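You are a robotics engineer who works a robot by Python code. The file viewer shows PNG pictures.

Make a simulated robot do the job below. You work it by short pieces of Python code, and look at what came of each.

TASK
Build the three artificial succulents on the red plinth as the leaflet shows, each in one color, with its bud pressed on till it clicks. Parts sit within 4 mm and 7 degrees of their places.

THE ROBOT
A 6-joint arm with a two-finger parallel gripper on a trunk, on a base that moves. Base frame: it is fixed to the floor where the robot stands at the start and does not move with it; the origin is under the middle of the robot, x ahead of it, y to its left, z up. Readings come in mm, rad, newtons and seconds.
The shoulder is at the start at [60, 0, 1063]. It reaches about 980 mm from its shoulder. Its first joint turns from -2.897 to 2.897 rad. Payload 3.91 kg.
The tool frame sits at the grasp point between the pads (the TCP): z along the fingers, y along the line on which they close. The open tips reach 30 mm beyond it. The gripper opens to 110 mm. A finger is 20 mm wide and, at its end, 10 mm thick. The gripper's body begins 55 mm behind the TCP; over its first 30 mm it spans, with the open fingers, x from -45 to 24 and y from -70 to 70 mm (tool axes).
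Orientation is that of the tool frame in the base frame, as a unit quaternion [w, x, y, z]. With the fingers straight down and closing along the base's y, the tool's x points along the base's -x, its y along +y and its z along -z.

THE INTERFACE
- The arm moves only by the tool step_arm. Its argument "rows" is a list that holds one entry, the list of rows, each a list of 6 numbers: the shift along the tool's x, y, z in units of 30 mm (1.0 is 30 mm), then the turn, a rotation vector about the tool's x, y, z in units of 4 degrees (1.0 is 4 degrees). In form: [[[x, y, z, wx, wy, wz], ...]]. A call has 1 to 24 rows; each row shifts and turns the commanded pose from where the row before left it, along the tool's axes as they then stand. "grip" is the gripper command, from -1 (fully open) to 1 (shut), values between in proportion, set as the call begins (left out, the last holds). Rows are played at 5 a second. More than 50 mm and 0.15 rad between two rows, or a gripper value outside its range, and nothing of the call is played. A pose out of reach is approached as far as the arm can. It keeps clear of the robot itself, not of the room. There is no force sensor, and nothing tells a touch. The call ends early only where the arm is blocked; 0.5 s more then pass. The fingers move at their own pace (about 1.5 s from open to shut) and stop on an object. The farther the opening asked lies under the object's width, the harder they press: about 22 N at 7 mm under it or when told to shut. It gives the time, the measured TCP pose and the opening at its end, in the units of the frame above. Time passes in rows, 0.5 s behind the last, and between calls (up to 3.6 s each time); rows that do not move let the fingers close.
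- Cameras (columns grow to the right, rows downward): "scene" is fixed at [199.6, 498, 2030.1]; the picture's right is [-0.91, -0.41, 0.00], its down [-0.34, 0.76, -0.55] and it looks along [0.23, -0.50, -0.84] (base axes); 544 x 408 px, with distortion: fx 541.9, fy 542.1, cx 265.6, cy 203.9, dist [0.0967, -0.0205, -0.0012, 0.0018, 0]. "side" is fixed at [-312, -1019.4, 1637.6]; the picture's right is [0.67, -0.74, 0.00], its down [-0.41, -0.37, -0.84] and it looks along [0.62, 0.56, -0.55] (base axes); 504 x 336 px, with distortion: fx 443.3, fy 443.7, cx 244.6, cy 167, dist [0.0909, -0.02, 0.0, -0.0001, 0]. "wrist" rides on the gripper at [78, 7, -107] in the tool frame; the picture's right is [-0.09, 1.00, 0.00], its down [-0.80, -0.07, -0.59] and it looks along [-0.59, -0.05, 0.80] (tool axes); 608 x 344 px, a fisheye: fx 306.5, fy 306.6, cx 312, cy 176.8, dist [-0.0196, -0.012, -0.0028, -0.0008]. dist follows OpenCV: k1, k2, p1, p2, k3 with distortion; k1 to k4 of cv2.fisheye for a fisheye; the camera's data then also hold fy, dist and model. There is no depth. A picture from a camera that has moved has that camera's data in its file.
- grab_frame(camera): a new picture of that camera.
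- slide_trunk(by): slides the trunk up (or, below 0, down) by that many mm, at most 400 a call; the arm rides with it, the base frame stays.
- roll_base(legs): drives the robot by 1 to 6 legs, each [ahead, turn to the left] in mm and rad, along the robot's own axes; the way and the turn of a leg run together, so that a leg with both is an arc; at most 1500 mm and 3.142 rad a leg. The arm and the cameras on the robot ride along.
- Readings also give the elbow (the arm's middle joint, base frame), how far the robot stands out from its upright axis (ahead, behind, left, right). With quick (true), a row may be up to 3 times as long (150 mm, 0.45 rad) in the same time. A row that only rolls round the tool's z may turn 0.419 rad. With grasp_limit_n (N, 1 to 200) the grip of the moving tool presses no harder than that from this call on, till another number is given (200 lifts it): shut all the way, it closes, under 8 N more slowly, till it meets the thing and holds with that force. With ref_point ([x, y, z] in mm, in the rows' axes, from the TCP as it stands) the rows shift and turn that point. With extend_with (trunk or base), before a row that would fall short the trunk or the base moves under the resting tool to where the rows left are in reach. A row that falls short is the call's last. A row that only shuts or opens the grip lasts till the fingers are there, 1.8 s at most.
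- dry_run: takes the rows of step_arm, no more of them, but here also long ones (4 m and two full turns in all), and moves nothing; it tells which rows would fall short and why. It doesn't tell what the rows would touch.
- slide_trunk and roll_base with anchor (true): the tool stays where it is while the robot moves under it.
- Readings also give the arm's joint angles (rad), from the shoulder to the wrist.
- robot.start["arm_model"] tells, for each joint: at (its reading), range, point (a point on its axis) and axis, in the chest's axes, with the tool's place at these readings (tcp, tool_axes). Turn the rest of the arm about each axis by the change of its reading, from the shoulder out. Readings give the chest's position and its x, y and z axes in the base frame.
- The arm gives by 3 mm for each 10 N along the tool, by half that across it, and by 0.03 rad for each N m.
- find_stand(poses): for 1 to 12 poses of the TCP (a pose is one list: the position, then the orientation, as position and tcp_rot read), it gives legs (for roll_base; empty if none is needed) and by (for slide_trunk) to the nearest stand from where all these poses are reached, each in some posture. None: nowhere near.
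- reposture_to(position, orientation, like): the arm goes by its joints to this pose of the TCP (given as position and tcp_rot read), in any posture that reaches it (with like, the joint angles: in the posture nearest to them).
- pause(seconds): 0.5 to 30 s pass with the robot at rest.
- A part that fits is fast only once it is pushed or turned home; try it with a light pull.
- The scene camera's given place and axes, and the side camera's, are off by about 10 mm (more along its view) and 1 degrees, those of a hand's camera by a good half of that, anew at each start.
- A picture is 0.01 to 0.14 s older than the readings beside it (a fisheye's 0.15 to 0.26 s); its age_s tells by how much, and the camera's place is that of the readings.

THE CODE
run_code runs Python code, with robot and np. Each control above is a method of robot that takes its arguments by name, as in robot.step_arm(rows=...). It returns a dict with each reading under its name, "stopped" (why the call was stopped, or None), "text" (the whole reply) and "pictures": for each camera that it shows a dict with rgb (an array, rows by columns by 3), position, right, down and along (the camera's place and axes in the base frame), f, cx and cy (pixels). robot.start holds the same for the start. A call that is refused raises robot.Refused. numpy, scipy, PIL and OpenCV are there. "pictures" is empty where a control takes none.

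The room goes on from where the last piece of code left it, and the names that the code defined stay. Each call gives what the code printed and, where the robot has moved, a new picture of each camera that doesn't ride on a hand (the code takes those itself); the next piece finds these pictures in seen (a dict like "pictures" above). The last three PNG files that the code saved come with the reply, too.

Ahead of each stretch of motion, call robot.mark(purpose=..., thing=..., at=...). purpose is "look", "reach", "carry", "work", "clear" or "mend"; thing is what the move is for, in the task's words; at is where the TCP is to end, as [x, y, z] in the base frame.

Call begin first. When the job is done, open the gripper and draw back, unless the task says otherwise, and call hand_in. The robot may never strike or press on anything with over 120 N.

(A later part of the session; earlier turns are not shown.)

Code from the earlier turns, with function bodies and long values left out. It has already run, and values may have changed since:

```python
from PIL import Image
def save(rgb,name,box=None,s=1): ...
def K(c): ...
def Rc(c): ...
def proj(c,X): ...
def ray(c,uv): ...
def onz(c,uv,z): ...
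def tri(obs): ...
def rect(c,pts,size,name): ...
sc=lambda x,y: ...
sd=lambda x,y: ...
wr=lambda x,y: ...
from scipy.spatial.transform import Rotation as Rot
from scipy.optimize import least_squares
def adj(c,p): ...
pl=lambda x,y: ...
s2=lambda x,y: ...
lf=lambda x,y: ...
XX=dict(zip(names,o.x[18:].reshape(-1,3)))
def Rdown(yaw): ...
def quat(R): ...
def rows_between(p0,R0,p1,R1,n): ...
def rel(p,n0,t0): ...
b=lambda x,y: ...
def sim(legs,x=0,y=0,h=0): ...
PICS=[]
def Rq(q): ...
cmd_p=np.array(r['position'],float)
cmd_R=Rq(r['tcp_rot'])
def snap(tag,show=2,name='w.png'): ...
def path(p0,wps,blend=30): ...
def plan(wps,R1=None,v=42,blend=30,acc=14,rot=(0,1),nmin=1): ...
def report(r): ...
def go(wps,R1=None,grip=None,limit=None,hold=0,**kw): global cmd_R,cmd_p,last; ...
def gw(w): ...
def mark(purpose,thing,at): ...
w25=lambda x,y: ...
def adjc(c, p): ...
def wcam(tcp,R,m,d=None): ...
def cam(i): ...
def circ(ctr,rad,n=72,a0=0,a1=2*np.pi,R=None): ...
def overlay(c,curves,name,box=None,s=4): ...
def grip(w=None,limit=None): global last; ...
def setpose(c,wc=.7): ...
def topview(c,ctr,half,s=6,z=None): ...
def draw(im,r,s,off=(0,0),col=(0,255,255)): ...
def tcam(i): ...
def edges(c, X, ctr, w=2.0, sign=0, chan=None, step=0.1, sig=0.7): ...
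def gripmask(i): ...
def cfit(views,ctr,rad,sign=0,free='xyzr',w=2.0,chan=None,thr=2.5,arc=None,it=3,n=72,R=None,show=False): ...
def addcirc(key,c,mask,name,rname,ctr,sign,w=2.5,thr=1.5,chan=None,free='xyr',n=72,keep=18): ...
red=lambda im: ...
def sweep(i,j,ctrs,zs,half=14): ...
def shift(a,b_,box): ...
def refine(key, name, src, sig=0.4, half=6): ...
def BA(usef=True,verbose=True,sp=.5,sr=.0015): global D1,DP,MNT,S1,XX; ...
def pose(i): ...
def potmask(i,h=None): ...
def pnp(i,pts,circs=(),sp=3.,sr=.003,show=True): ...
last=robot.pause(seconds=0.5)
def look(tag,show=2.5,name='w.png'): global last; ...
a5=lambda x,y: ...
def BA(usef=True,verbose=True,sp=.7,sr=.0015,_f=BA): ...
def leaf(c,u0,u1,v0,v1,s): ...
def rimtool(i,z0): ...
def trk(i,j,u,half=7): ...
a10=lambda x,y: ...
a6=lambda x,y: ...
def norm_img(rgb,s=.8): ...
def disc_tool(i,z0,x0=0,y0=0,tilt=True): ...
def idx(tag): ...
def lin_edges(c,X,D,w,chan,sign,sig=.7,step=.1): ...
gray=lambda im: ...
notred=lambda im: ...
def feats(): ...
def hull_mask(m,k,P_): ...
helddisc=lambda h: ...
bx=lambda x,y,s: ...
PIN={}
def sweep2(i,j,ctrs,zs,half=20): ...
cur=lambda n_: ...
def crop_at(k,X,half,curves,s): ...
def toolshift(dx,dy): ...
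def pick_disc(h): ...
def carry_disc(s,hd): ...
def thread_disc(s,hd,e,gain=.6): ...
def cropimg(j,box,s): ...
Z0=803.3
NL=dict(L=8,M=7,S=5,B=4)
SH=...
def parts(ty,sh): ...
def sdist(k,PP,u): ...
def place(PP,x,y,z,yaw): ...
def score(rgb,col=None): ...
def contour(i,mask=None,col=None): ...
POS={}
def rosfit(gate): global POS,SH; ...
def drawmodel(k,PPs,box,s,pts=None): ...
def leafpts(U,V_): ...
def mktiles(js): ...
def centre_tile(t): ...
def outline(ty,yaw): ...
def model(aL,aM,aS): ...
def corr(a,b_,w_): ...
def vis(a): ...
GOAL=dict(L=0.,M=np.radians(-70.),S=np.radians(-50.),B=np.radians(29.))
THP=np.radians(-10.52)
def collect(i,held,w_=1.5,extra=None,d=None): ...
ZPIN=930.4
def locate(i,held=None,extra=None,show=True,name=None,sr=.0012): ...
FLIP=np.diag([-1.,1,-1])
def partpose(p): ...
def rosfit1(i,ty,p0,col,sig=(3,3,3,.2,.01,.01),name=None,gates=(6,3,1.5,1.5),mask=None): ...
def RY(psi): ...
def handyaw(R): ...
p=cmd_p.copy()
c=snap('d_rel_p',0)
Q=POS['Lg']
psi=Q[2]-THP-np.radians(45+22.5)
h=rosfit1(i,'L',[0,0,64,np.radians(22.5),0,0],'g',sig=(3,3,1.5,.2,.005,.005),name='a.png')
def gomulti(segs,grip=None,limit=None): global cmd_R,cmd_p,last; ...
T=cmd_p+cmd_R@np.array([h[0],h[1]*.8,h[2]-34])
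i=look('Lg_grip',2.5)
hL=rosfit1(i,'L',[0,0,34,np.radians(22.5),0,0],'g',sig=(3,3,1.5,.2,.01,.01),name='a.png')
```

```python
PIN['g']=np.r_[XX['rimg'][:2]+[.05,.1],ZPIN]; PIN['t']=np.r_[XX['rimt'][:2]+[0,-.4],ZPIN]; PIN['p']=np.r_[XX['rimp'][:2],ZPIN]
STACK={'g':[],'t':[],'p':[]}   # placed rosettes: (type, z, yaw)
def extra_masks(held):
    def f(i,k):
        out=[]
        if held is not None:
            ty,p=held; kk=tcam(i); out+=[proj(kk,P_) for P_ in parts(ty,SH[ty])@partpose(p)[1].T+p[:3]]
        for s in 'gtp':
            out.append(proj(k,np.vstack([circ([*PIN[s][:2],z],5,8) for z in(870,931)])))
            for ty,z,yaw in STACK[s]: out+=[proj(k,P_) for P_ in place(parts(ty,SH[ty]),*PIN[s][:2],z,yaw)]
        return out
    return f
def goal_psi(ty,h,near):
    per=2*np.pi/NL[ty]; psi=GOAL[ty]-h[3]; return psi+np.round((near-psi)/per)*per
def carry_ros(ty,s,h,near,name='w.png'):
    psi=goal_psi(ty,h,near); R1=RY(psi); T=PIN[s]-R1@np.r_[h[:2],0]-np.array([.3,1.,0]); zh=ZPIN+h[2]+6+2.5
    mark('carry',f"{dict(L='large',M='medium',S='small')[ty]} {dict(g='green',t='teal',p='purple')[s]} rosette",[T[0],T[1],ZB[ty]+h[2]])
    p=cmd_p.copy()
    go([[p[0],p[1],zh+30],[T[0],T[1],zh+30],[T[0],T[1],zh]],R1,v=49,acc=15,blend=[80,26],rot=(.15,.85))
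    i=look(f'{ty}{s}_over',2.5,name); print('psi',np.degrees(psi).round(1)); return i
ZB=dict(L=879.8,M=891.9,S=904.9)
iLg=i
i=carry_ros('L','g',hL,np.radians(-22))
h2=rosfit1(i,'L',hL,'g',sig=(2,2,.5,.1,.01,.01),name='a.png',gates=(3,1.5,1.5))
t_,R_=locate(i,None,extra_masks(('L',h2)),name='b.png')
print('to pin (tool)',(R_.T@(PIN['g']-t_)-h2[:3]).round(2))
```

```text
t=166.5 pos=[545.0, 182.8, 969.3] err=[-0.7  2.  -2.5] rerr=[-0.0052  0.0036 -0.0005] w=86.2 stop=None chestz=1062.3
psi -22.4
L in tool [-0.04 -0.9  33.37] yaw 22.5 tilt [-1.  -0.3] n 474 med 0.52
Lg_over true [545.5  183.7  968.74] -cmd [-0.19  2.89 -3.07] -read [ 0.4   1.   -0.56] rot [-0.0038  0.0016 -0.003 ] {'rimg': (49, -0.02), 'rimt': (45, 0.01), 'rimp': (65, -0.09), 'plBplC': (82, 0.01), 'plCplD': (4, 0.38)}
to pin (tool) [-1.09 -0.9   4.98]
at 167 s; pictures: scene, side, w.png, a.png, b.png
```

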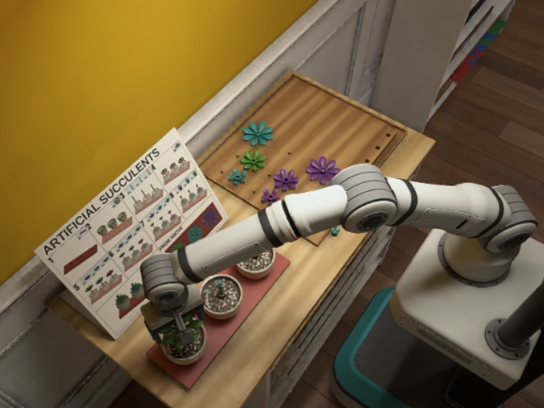

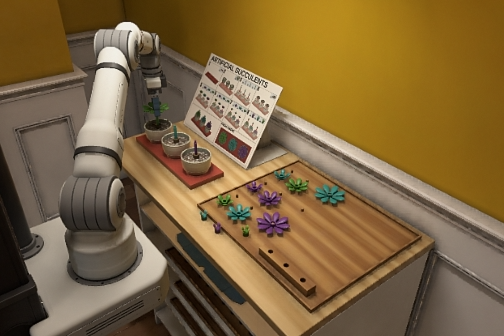

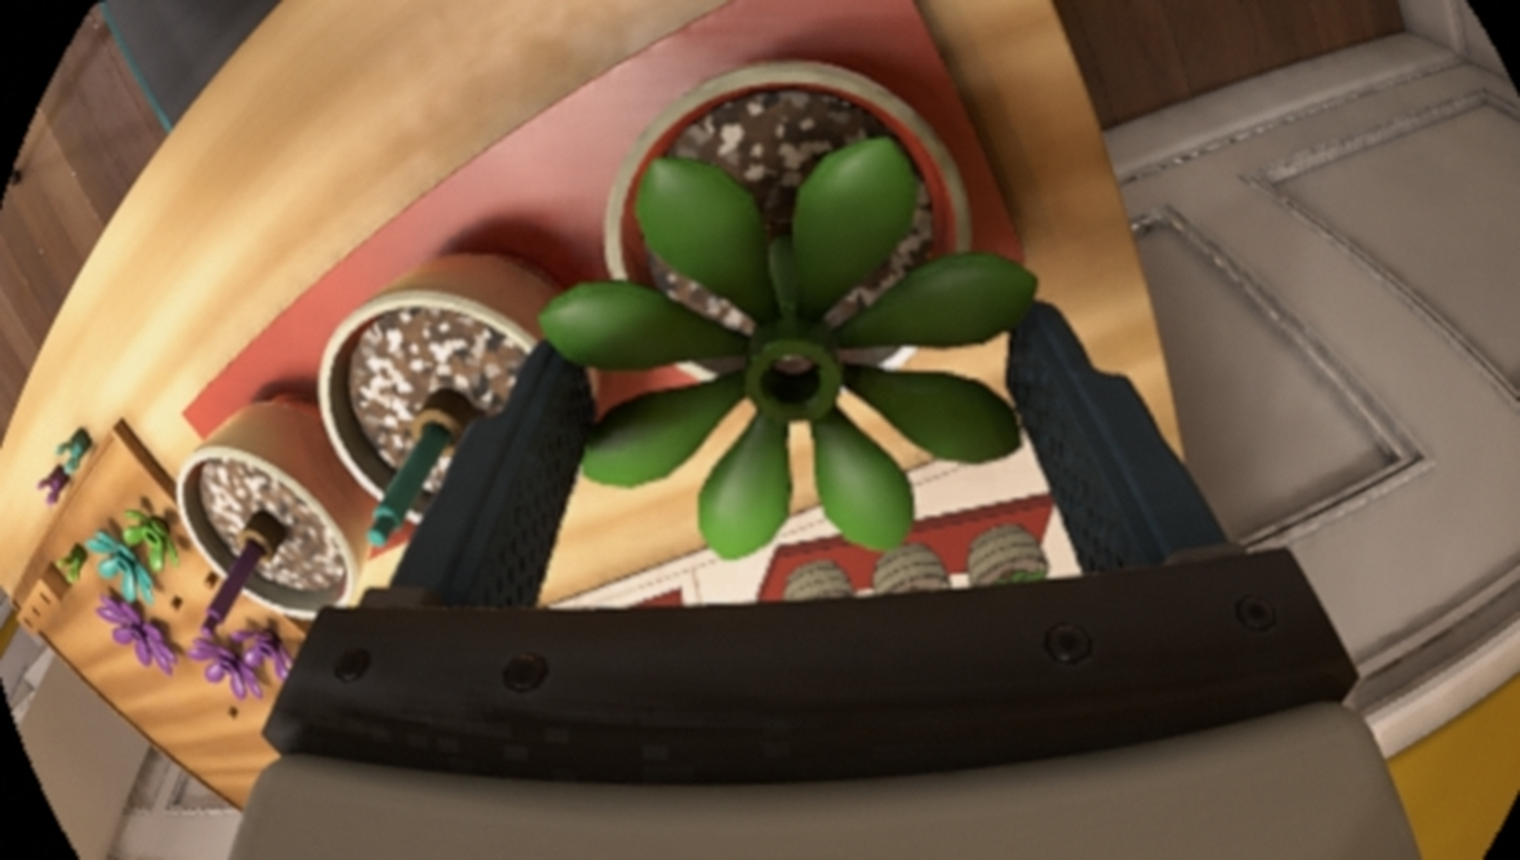

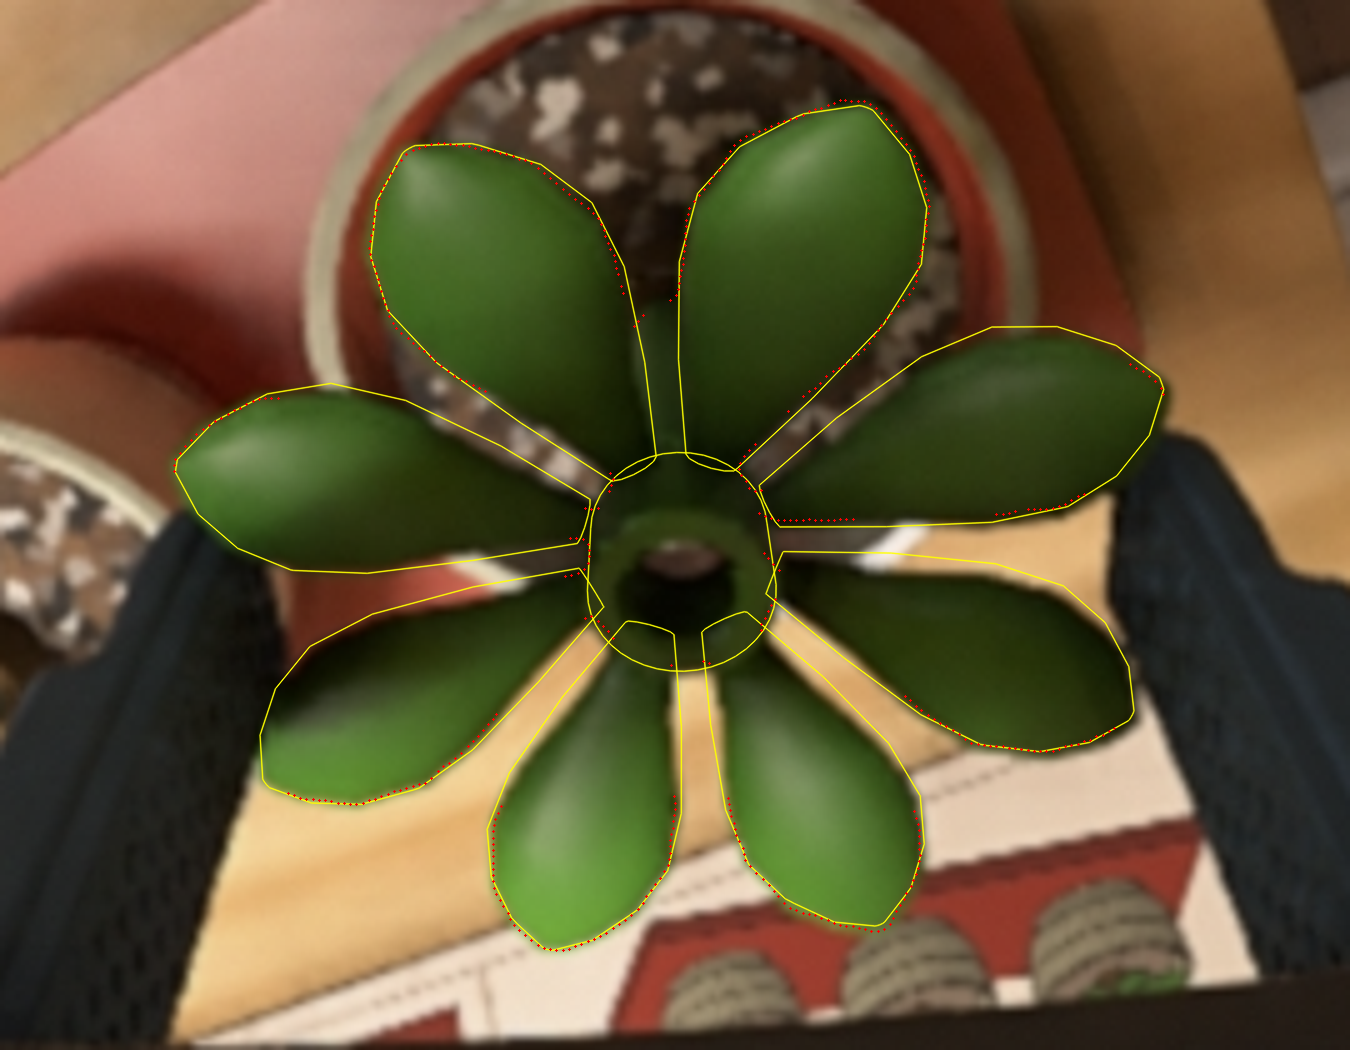

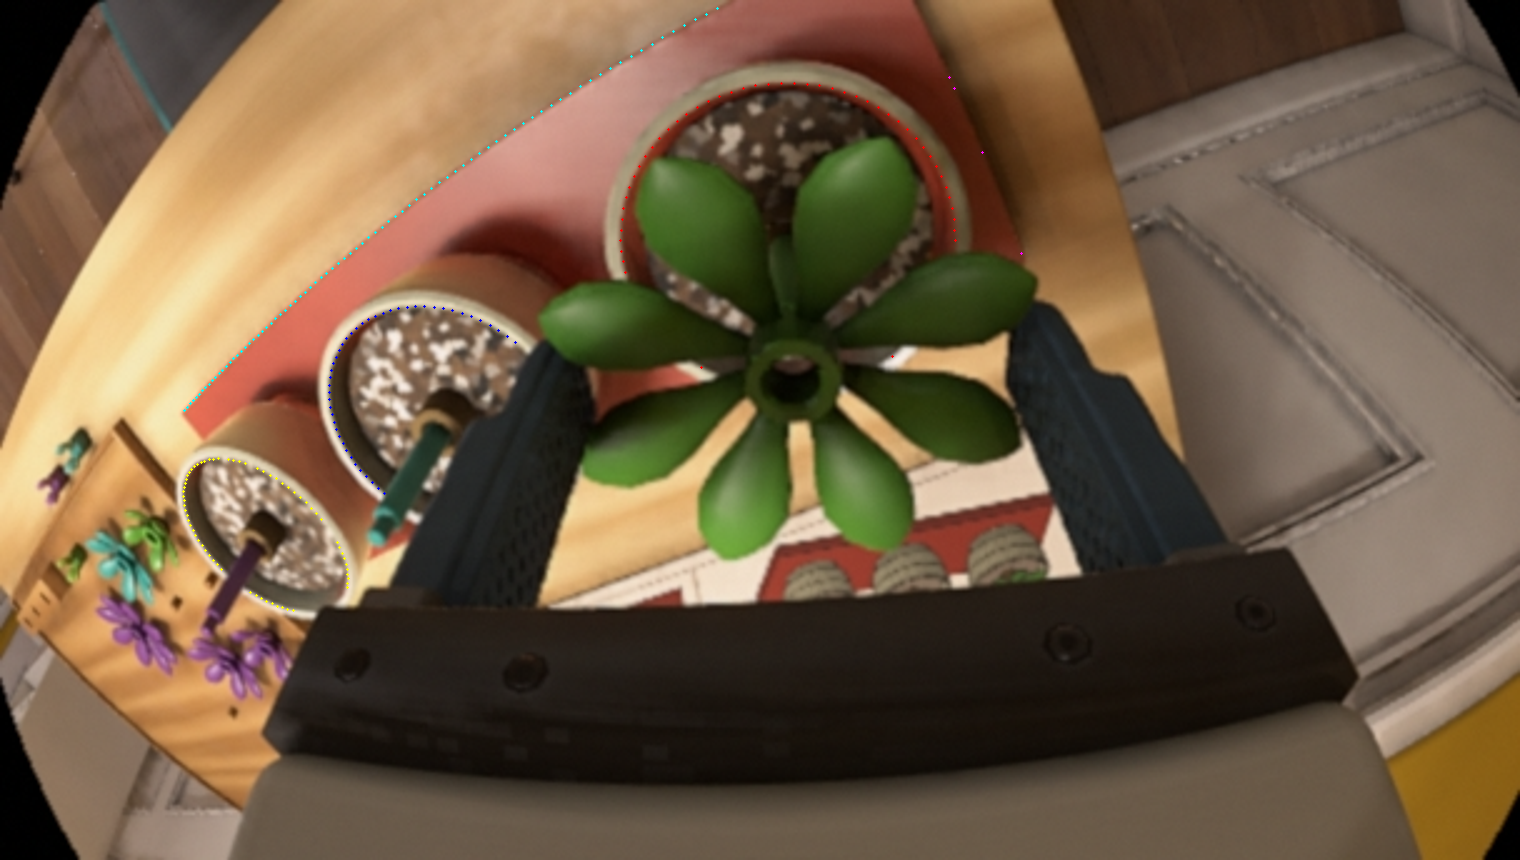

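```python
def engage(ty,s,h,e,gain=.65,depth=7):
    T=cmd_p+cmd_R@np.r_[e[:2]*gain,0]; z=cmd_p[2]-e[2]-depth
    go([[T[0],T[1],cmd_p[2]-2.5],[T[0],T[1],z]],None,v=5,acc=4,blend=2)
    i=look(f'{ty}{s}_on',0)
    h2=rosfit1(i,ty,h,'p' if s=='p' else 'g',sig=(2,2,.5,.1,.01,.01),name='a.png',gates=(3,1.5,1.5))
    t_,R_=locate(i,None,extra_masks((ty,h2))); e=R_.T@(PIN[s]-t_)-h2[:3]; print('to pin (tool)',e.round(2)); return i,h2,e
e=R_.T@(PIN['g']-t_)-h2[:3]
i,h3,e=engage('L','g',h2,e)
```

```text
t=168.2 pos=[544.8, 182.4, 954.1] err=[-1.2  2.5 -5.7] rerr=[-0.0052  0.0036 -0.0024] w=86.2 stop=None chestz=1062.3
L in tool [ 0.05 -0.84 33.09] yaw 22.5 tilt [-1.  0.] n 484 med 0.53
Lg_on true [545.37 183.41 956.51] -cmd [-0.6   3.48 -3.32] -read [0.67 1.11 2.11] rot [-0.0037  0.0013 -0.0034] {'rimg': (43, -0.02), 'rimt': (44, 0.01), 'rimp': (57, -0.02), 'plAplB': (4, 0.07), 'plBplC': (82, 0.01), 'plCplD': (6, 0.0)}
to pin (tool) [-1.14 -0.71 -6.97]
at 169 s; pictures: scene, side, a.png
```

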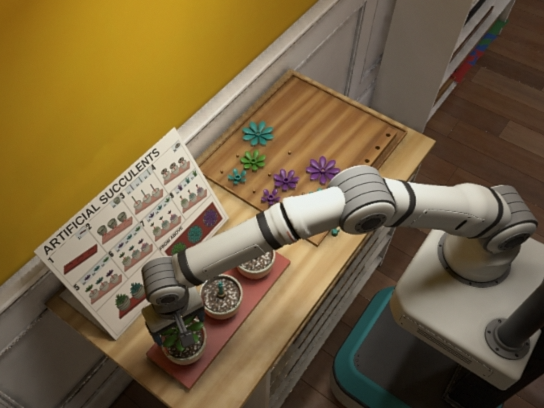

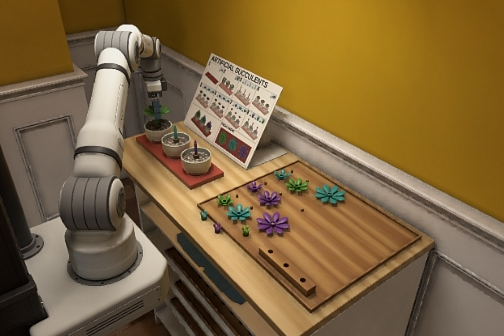

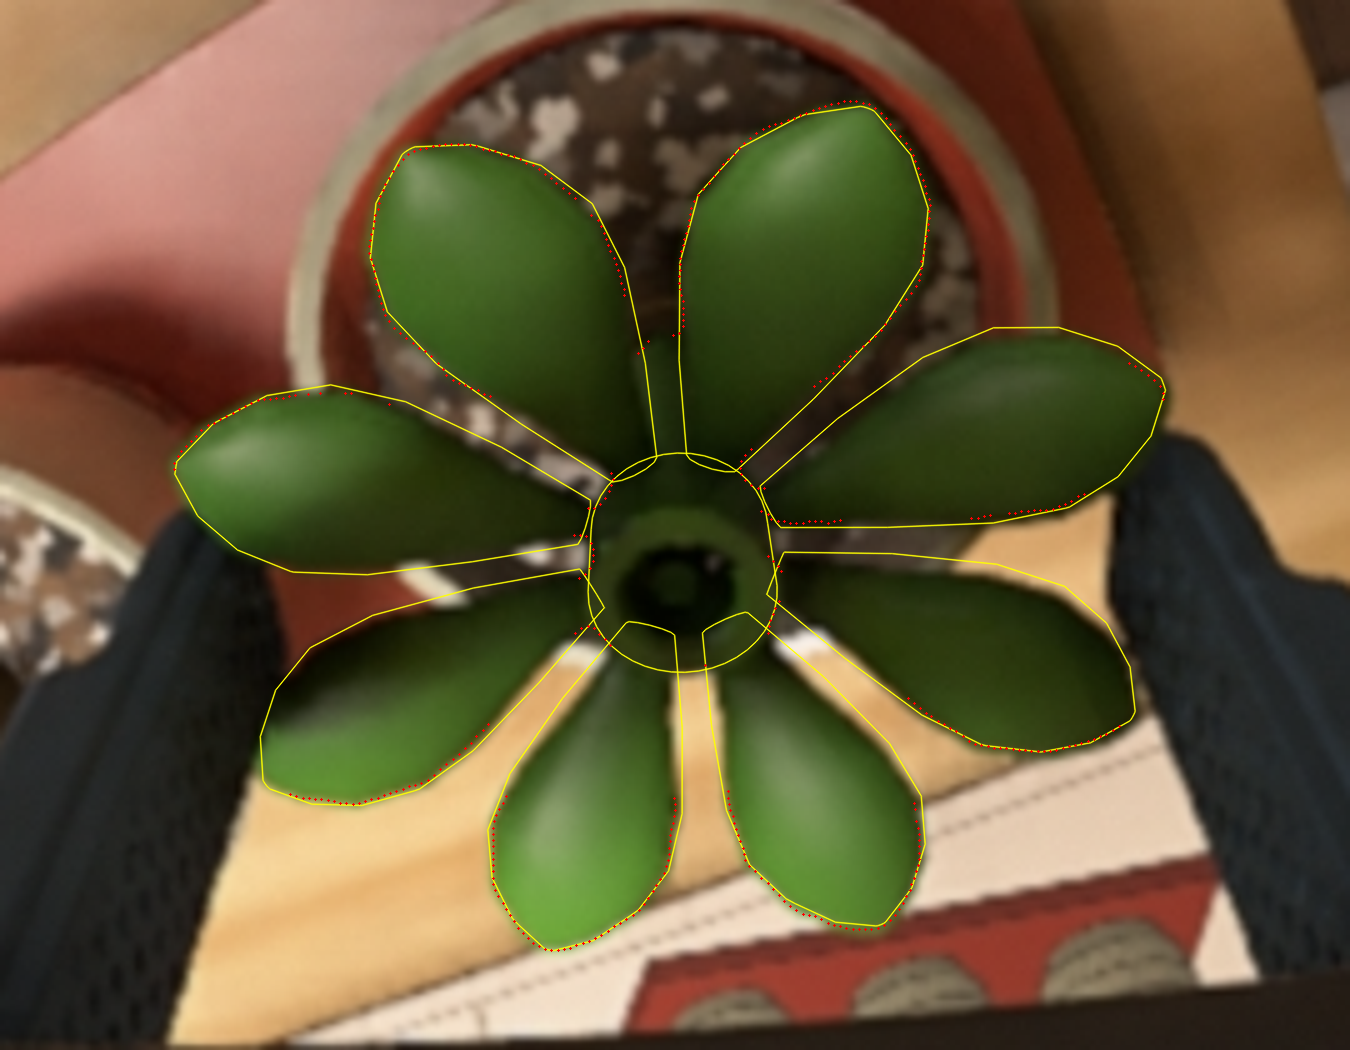

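```python
def lower(ty,s,i,h,e,gain=.7,extra=.8):
    t_,R_=pose(i); T=cmd_p+cmd_R@np.r_[e[:2]*gain,0]; z=cmd_p[2]-(t_[2]-h[2]-ZB[ty])-extra; z1=max(z+1,cmd_p[2]-7)
    gomulti([([[T[0],T[1],cmd_p[2]-1.5],[T[0],T[1],z1]],None,dict(v=3,acc=4,blend=1)),([[T[0],T[1],z]],None,dict(v=10,acc=4))])
    i=look(f'{ty}{s}_down',2)
    h2=rosfit1(i,ty,h,'p' if s=='p' else 'g',sig=(2,2,1.5,.1,.02,.02),name='a.png',gates=(3,1.5,1.5))
    t_,R_=locate(i,None,extra_masks((ty,h2))); b_=t_+R_@h2[:3]; yaw=handyaw(R_)+h2[3]; per=2*np.pi/NL[ty]
    print('base',b_.round(2),'off',(b_-XX['rim'+s])[:2].round(2),'yaw err',np.degrees((yaw-GOAL[ty]+per/2)%per-per/2).round(1)); return i,h2,b_,yaw
i,h4,b_,yaw=lower('L','g',i,h3,e)
```

```text
t=170.7 pos=[545.2, 181.7, 914.3] err=[-1.2  2.6 -1.1] rerr=[-0.0033  0.0031 -0.0005] w=86.2 stop=None chestz=1062.3
L in tool [ 0.15 -0.98 32.62] yaw 22.5 tilt [-0.8  0.4] n 662 med 0.57
Lg_down true [546.42 181.06 913.95] -cmd [ 0.05  1.98 -1.46] -read [ 1.12 -0.54 -0.35] rot [-0.0078  0.0015 -0.0042] {'rimg': (25, -0.45), 'rimt': (41, 0.0), 'rimp': (50, 0.01), 'plBplC': (82, -0.09), 'plCplD': (18, 0.48), 'plDplA': (10, -0.18)}
base [545.71 180.07 881.34] off [ 0.37 -1.25] yaw err -0.1
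at 171 s; pictures: scene, side, w.png, a.png
```

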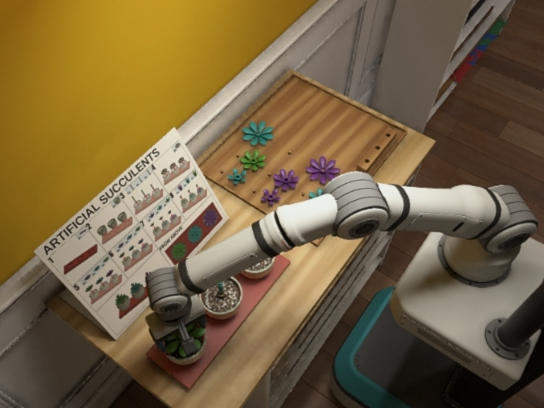

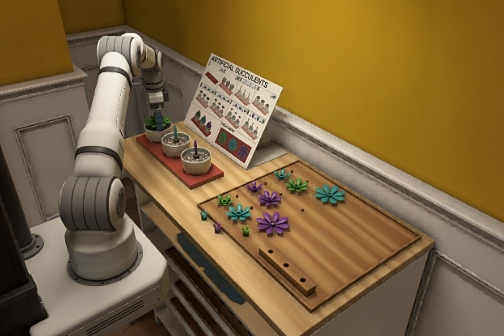

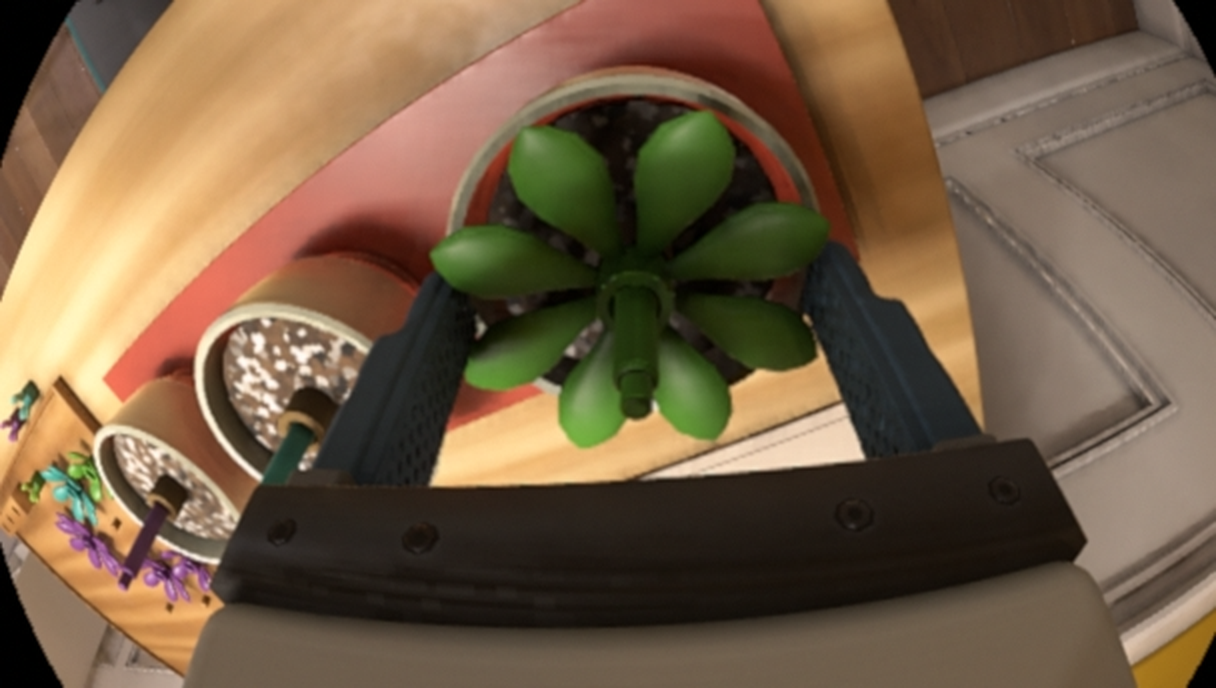

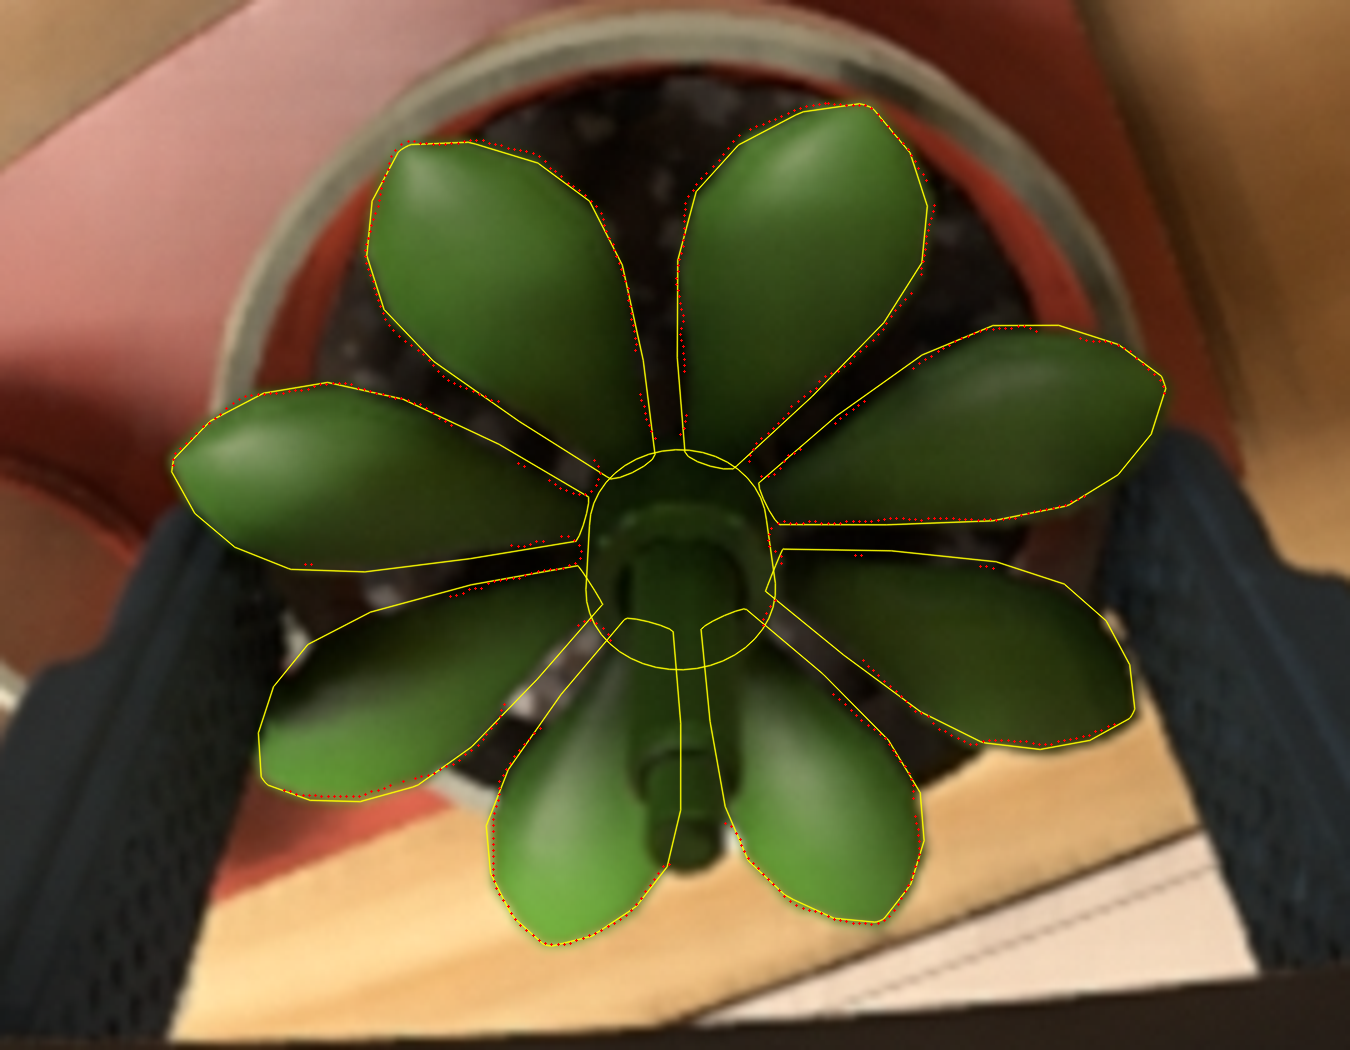

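```python
CN=dict(g='green',t='teal',p='purple'); TN=dict(L='large',M='medium',S='small')
def release_ros(ty,s,h,w_open):
    p=cmd_p.copy(); mark('clear',f'{TN[ty]} {CN[s]} rosette',[p[0],p[1],975])
    grip(w_open)
    c=snap(f'{ty}{s}_rel',0); setpose(c,.5); i=len(PICS)-1
    h2=rosfit1(i,ty,h,'p' if s=='p' else 'g',sig=(2,2,2,.1,.02,.02),name='b.png',gates=(3,1.5,1.5))
    t_,R_=locate(i,None,extra_masks((ty,h2))); b_=t_+R_@h2[:3]; yaw=handyaw(R_)+h2[3]; per=2*np.pi/NL[ty]
    print('released: base',b_.round(2),'off',(b_-XX['rim'+s])[:2].round(2),'yaw err',np.degrees((yaw-GOAL[ty]+per/2)%per-per/2).round(1))
    STACK[s].append((ty,b_[2],yaw+THP)); return b_
def reach_ros(n_,psi,w_open,hy,off=(0,0),zh=868):
    ty,s=n_; p=cmd_p.copy(); R1=RY(psi); Q=np.r_[POS[n_][:2],0]-R1@np.r_[off,0]-np.array([.5,0,0])
    mark('reach',f'{TN[ty]} {CN[s]} rosette',[Q[0],Q[1],838])
    go([[p[0],p[1],995],[Q[0],Q[1],980],[Q[0],Q[1],zh]],R1,v=48,acc=15,blend=[35,90],rot=(.2,.9),grip=gw(w_open))
    i=look(n_+'_hover',2.5)
    return i,rosfit1(i,ty,[off[0],off[1],zh-804.5,hy,0,0],'p' if s=='p' else 'g',sig=(3,3,1.5,.2,.005,.005),name='a.png')
release_ros('L','g',h4,101)
i,h=reach_ros('Lt',POS['Lt'][2]-THP-np.radians(22.5),101,np.radians(22.5))
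```

```text
t=172.0 pos=[545.2, 181.3, 912.1] err=[-1.2  2.2 -3.3] rerr=[-0.0033  0.0031 -0.0005] w=101.1 stop=None chestz=1062.3
L in tool [ 0.18 -1.12 31.27] yaw 22.5 tilt [-0.5  0.1] n 717 med 0.54
Lg_rel true [546.59 181.82 913.61] -cmd [ 0.22  2.74 -1.8 ] -read [1.39 0.52 1.51] rot [-0.0047  0.0019 -0.0032] {'rimg': (32, -0.25), 'rimt': (43, 0.11), 'rimp': (52, -0.08), 'plBplC': (82, -0.06), 'plCplD': (10, 0.7), 'plDplA': (10, 0.2)}
released: base [545.77 180.83 882.34] off [ 0.42 -0.49] yaw err -0.1
t=176.5 pos=[686.8, -475.5, 866.4] err=[ 0.   0.5 -1.6] rerr=[-0.0017  0.0023  0.0011] w=101.1 stop=None chestz=1062.3
L in tool [ 0.41 -0.38 61.2 ] yaw 22.6 tilt [-0. -0.] n 425 med 0.42
at 177 s; pictures: scene, side, b.png, w.png, a.png
```

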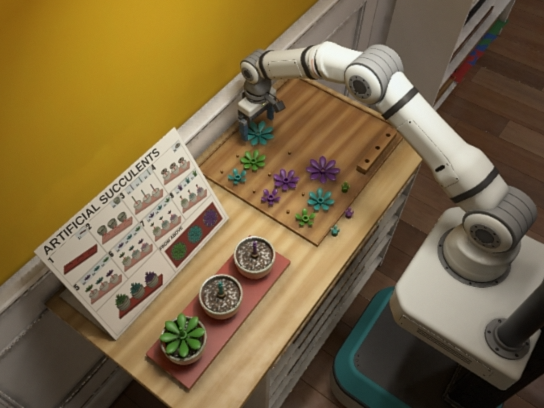

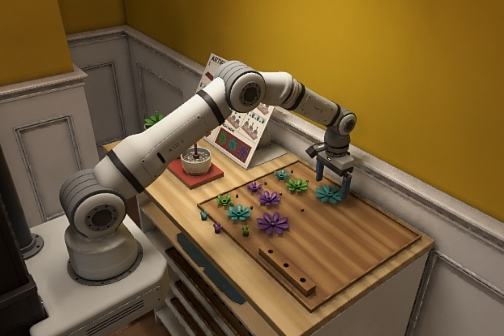

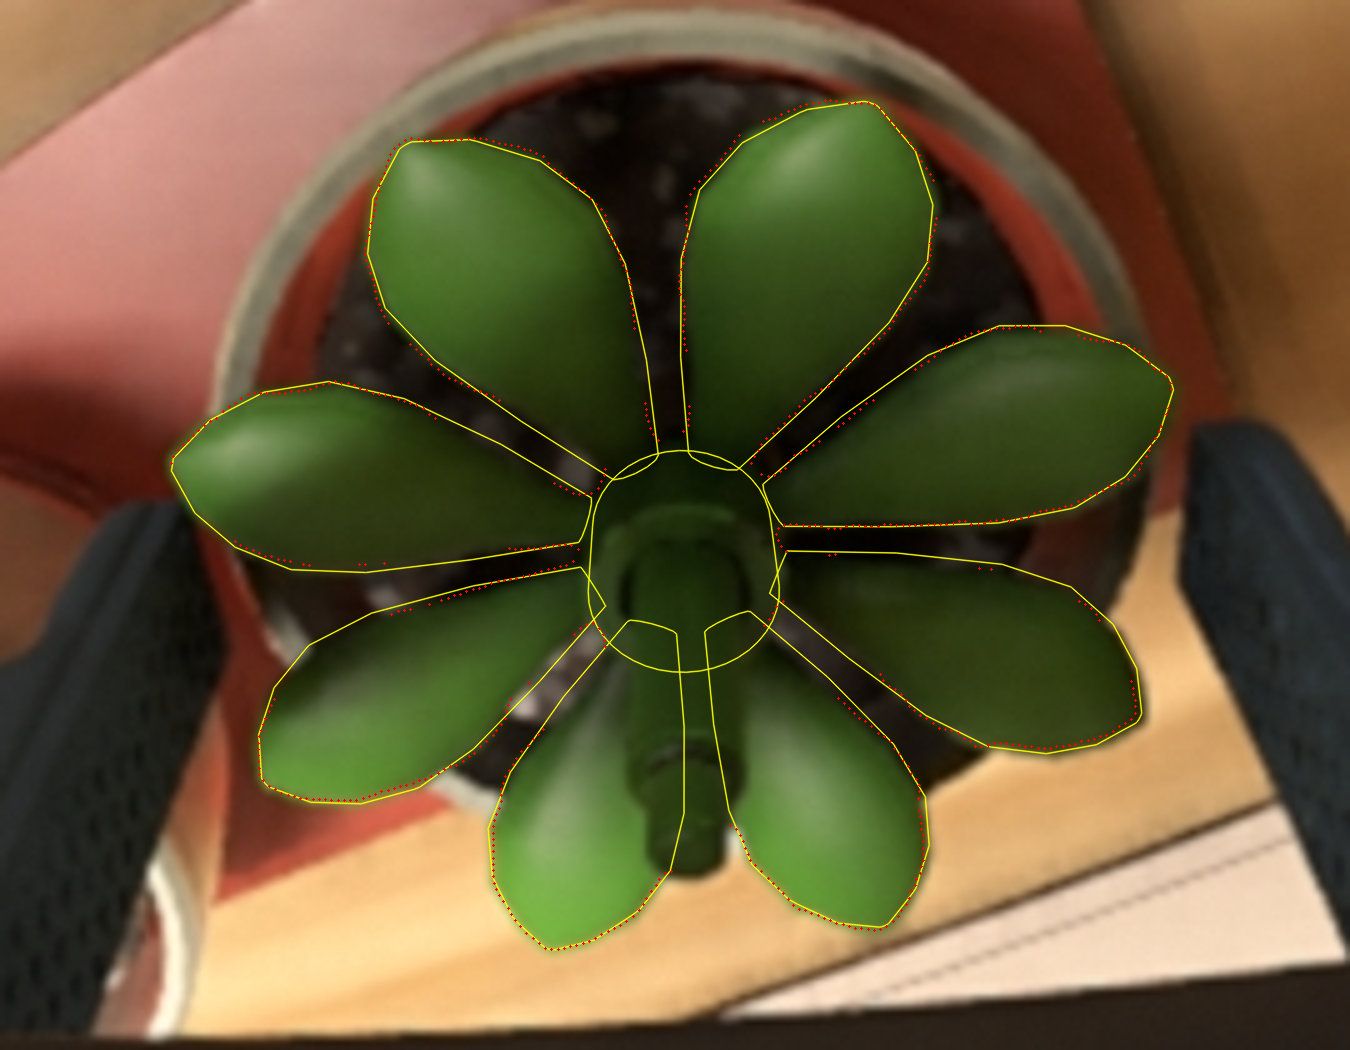

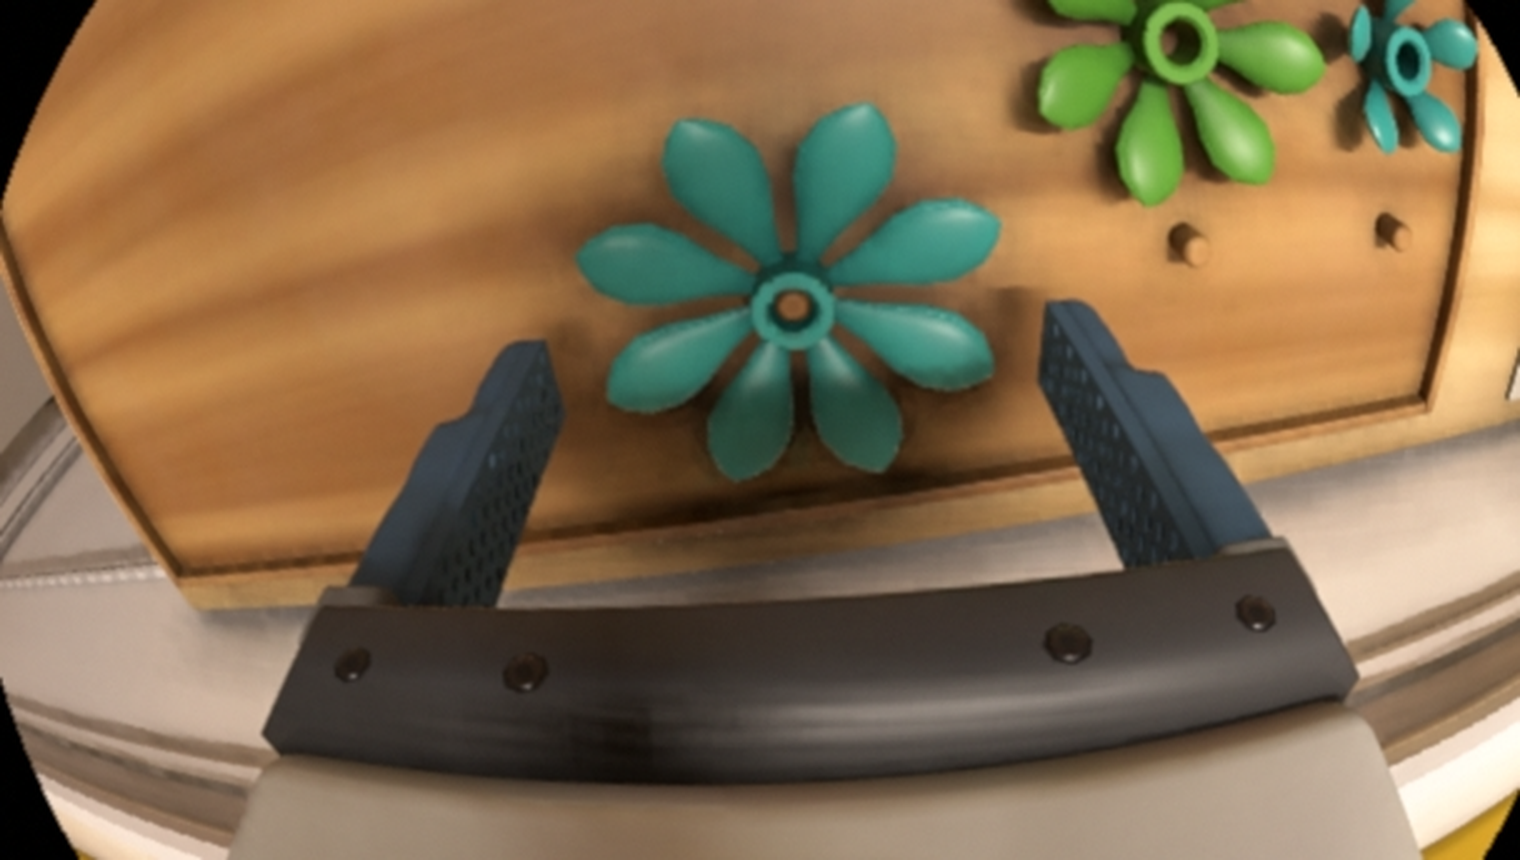

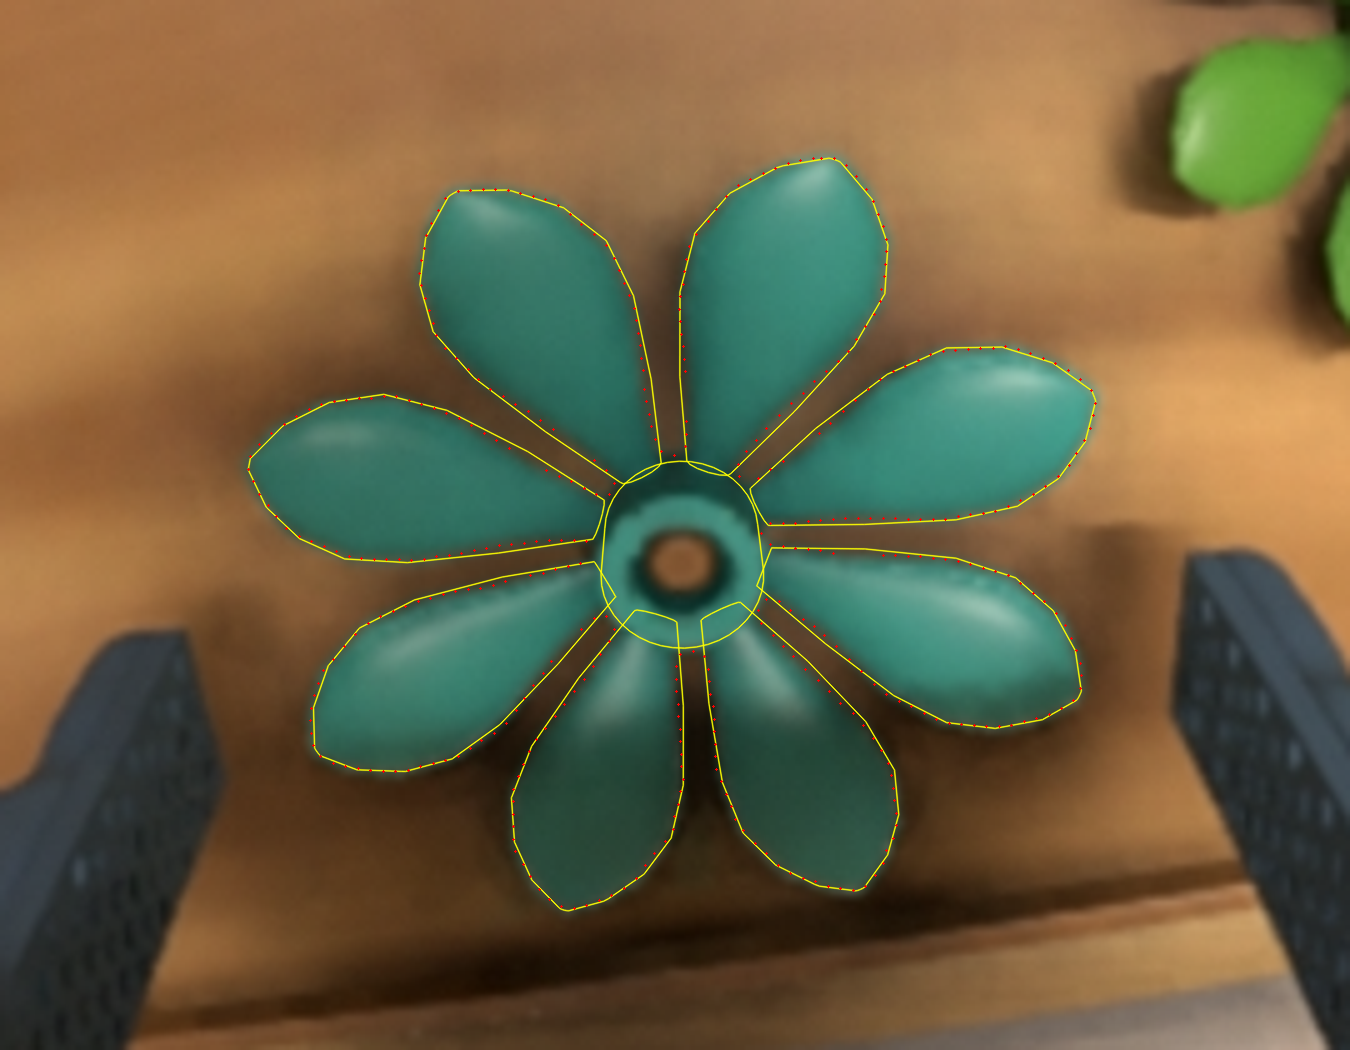

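```python
ZB['L']=881.3
def pick_ros(ty,s,h,ztool,off=(0,0),wexp=None,limit=12):
    T=cmd_p+cmd_R@np.array([(h[0]-off[0])*.8,(h[1]-off[1])*.8,h[2]-ztool])
    go([[T[0],T[1],cmd_p[2]-12],T],None,v=10,acc=6,blend=8)
    grip(None,limit=limit)
    c=snap(f'{ty}{s}_grip',0); setpose(c,.5); i=len(PICS)-1
    h2=rosfit1(i,ty,[off[0],off[1],ztool-.5,h[3],0,0],'p' if s=='p' else 'g',sig=(3,3,1.5,.2,.02,.02),name='b.png')
    if wexp: assert abs(last['width']-wexp)<2.5
    return h2
def over(ty,s,h,near):
    i=carry_ros(ty,s,h,near)
    h2=rosfit1(i,ty,h,'p' if s=='p' else 'g',sig=(2,2,.5,.1,.01,.01),name='a.png',gates=(3,1.5,1.5))
    t_,R_=locate(i,None,extra_masks((ty,h2))); e=R_.T@(PIN[s]-t_)-h2[:3]; print('to pin (tool)',e.round(2)); return i,h2,e
hL=pick_ros('L','t',h,33.5,wexp=86.3)
i,h2,e=over('L','t',hL,np.radians(-22))
```

```text
t=178.2 pos=[686.1, -474.3, 838.7] err=[-0.3  1.9 -1.6] rerr=[-0.0017  0.0023  0.0011] w=101.1 stop=None chestz=1062.3
t=179.5 pos=[686.3, -474.2, 839.1] err=[-0.1  2.  -1.2] rerr=[-0.0017  0.0023  0.0011] w=86.2 stop=None chestz=1062.3
L in tool [ 0.1  -0.68 34.37] yaw 22.5 tilt [-0.   0.2] n 414 med 0.44
t=183.5 pos=[521.6, 53.6, 969.9] err=[ 0.   1.1 -3.4] rerr=[-0.0013  0.0025  0.0031] w=86.1 stop=None chestz=1062.3
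psi -22.5
L in tool [ 0.54 -0.93 34.45] yaw 22.5 tilt [-1.5  0.6] n 507 med 0.54
Lt_over true [521.36  54.31 970.21] -cmd [-0.21  1.78 -3.06] -read [-0.14  1.11  0.01] rot [-0.0015  0.0014  0.0014] {'rimg': (26, 0.0), 'rimt': (42, -0.14), 'rimp': (45, -0.01), 'plAplB': (4, -0.1), 'plBplC': (49, 0.1), 'plDplA': (10, 0.2)}
to pin (tool) [-1.31 -0.04  5.36]
at 184 s; pictures: scene, side, b.png, w.png, a.png
```

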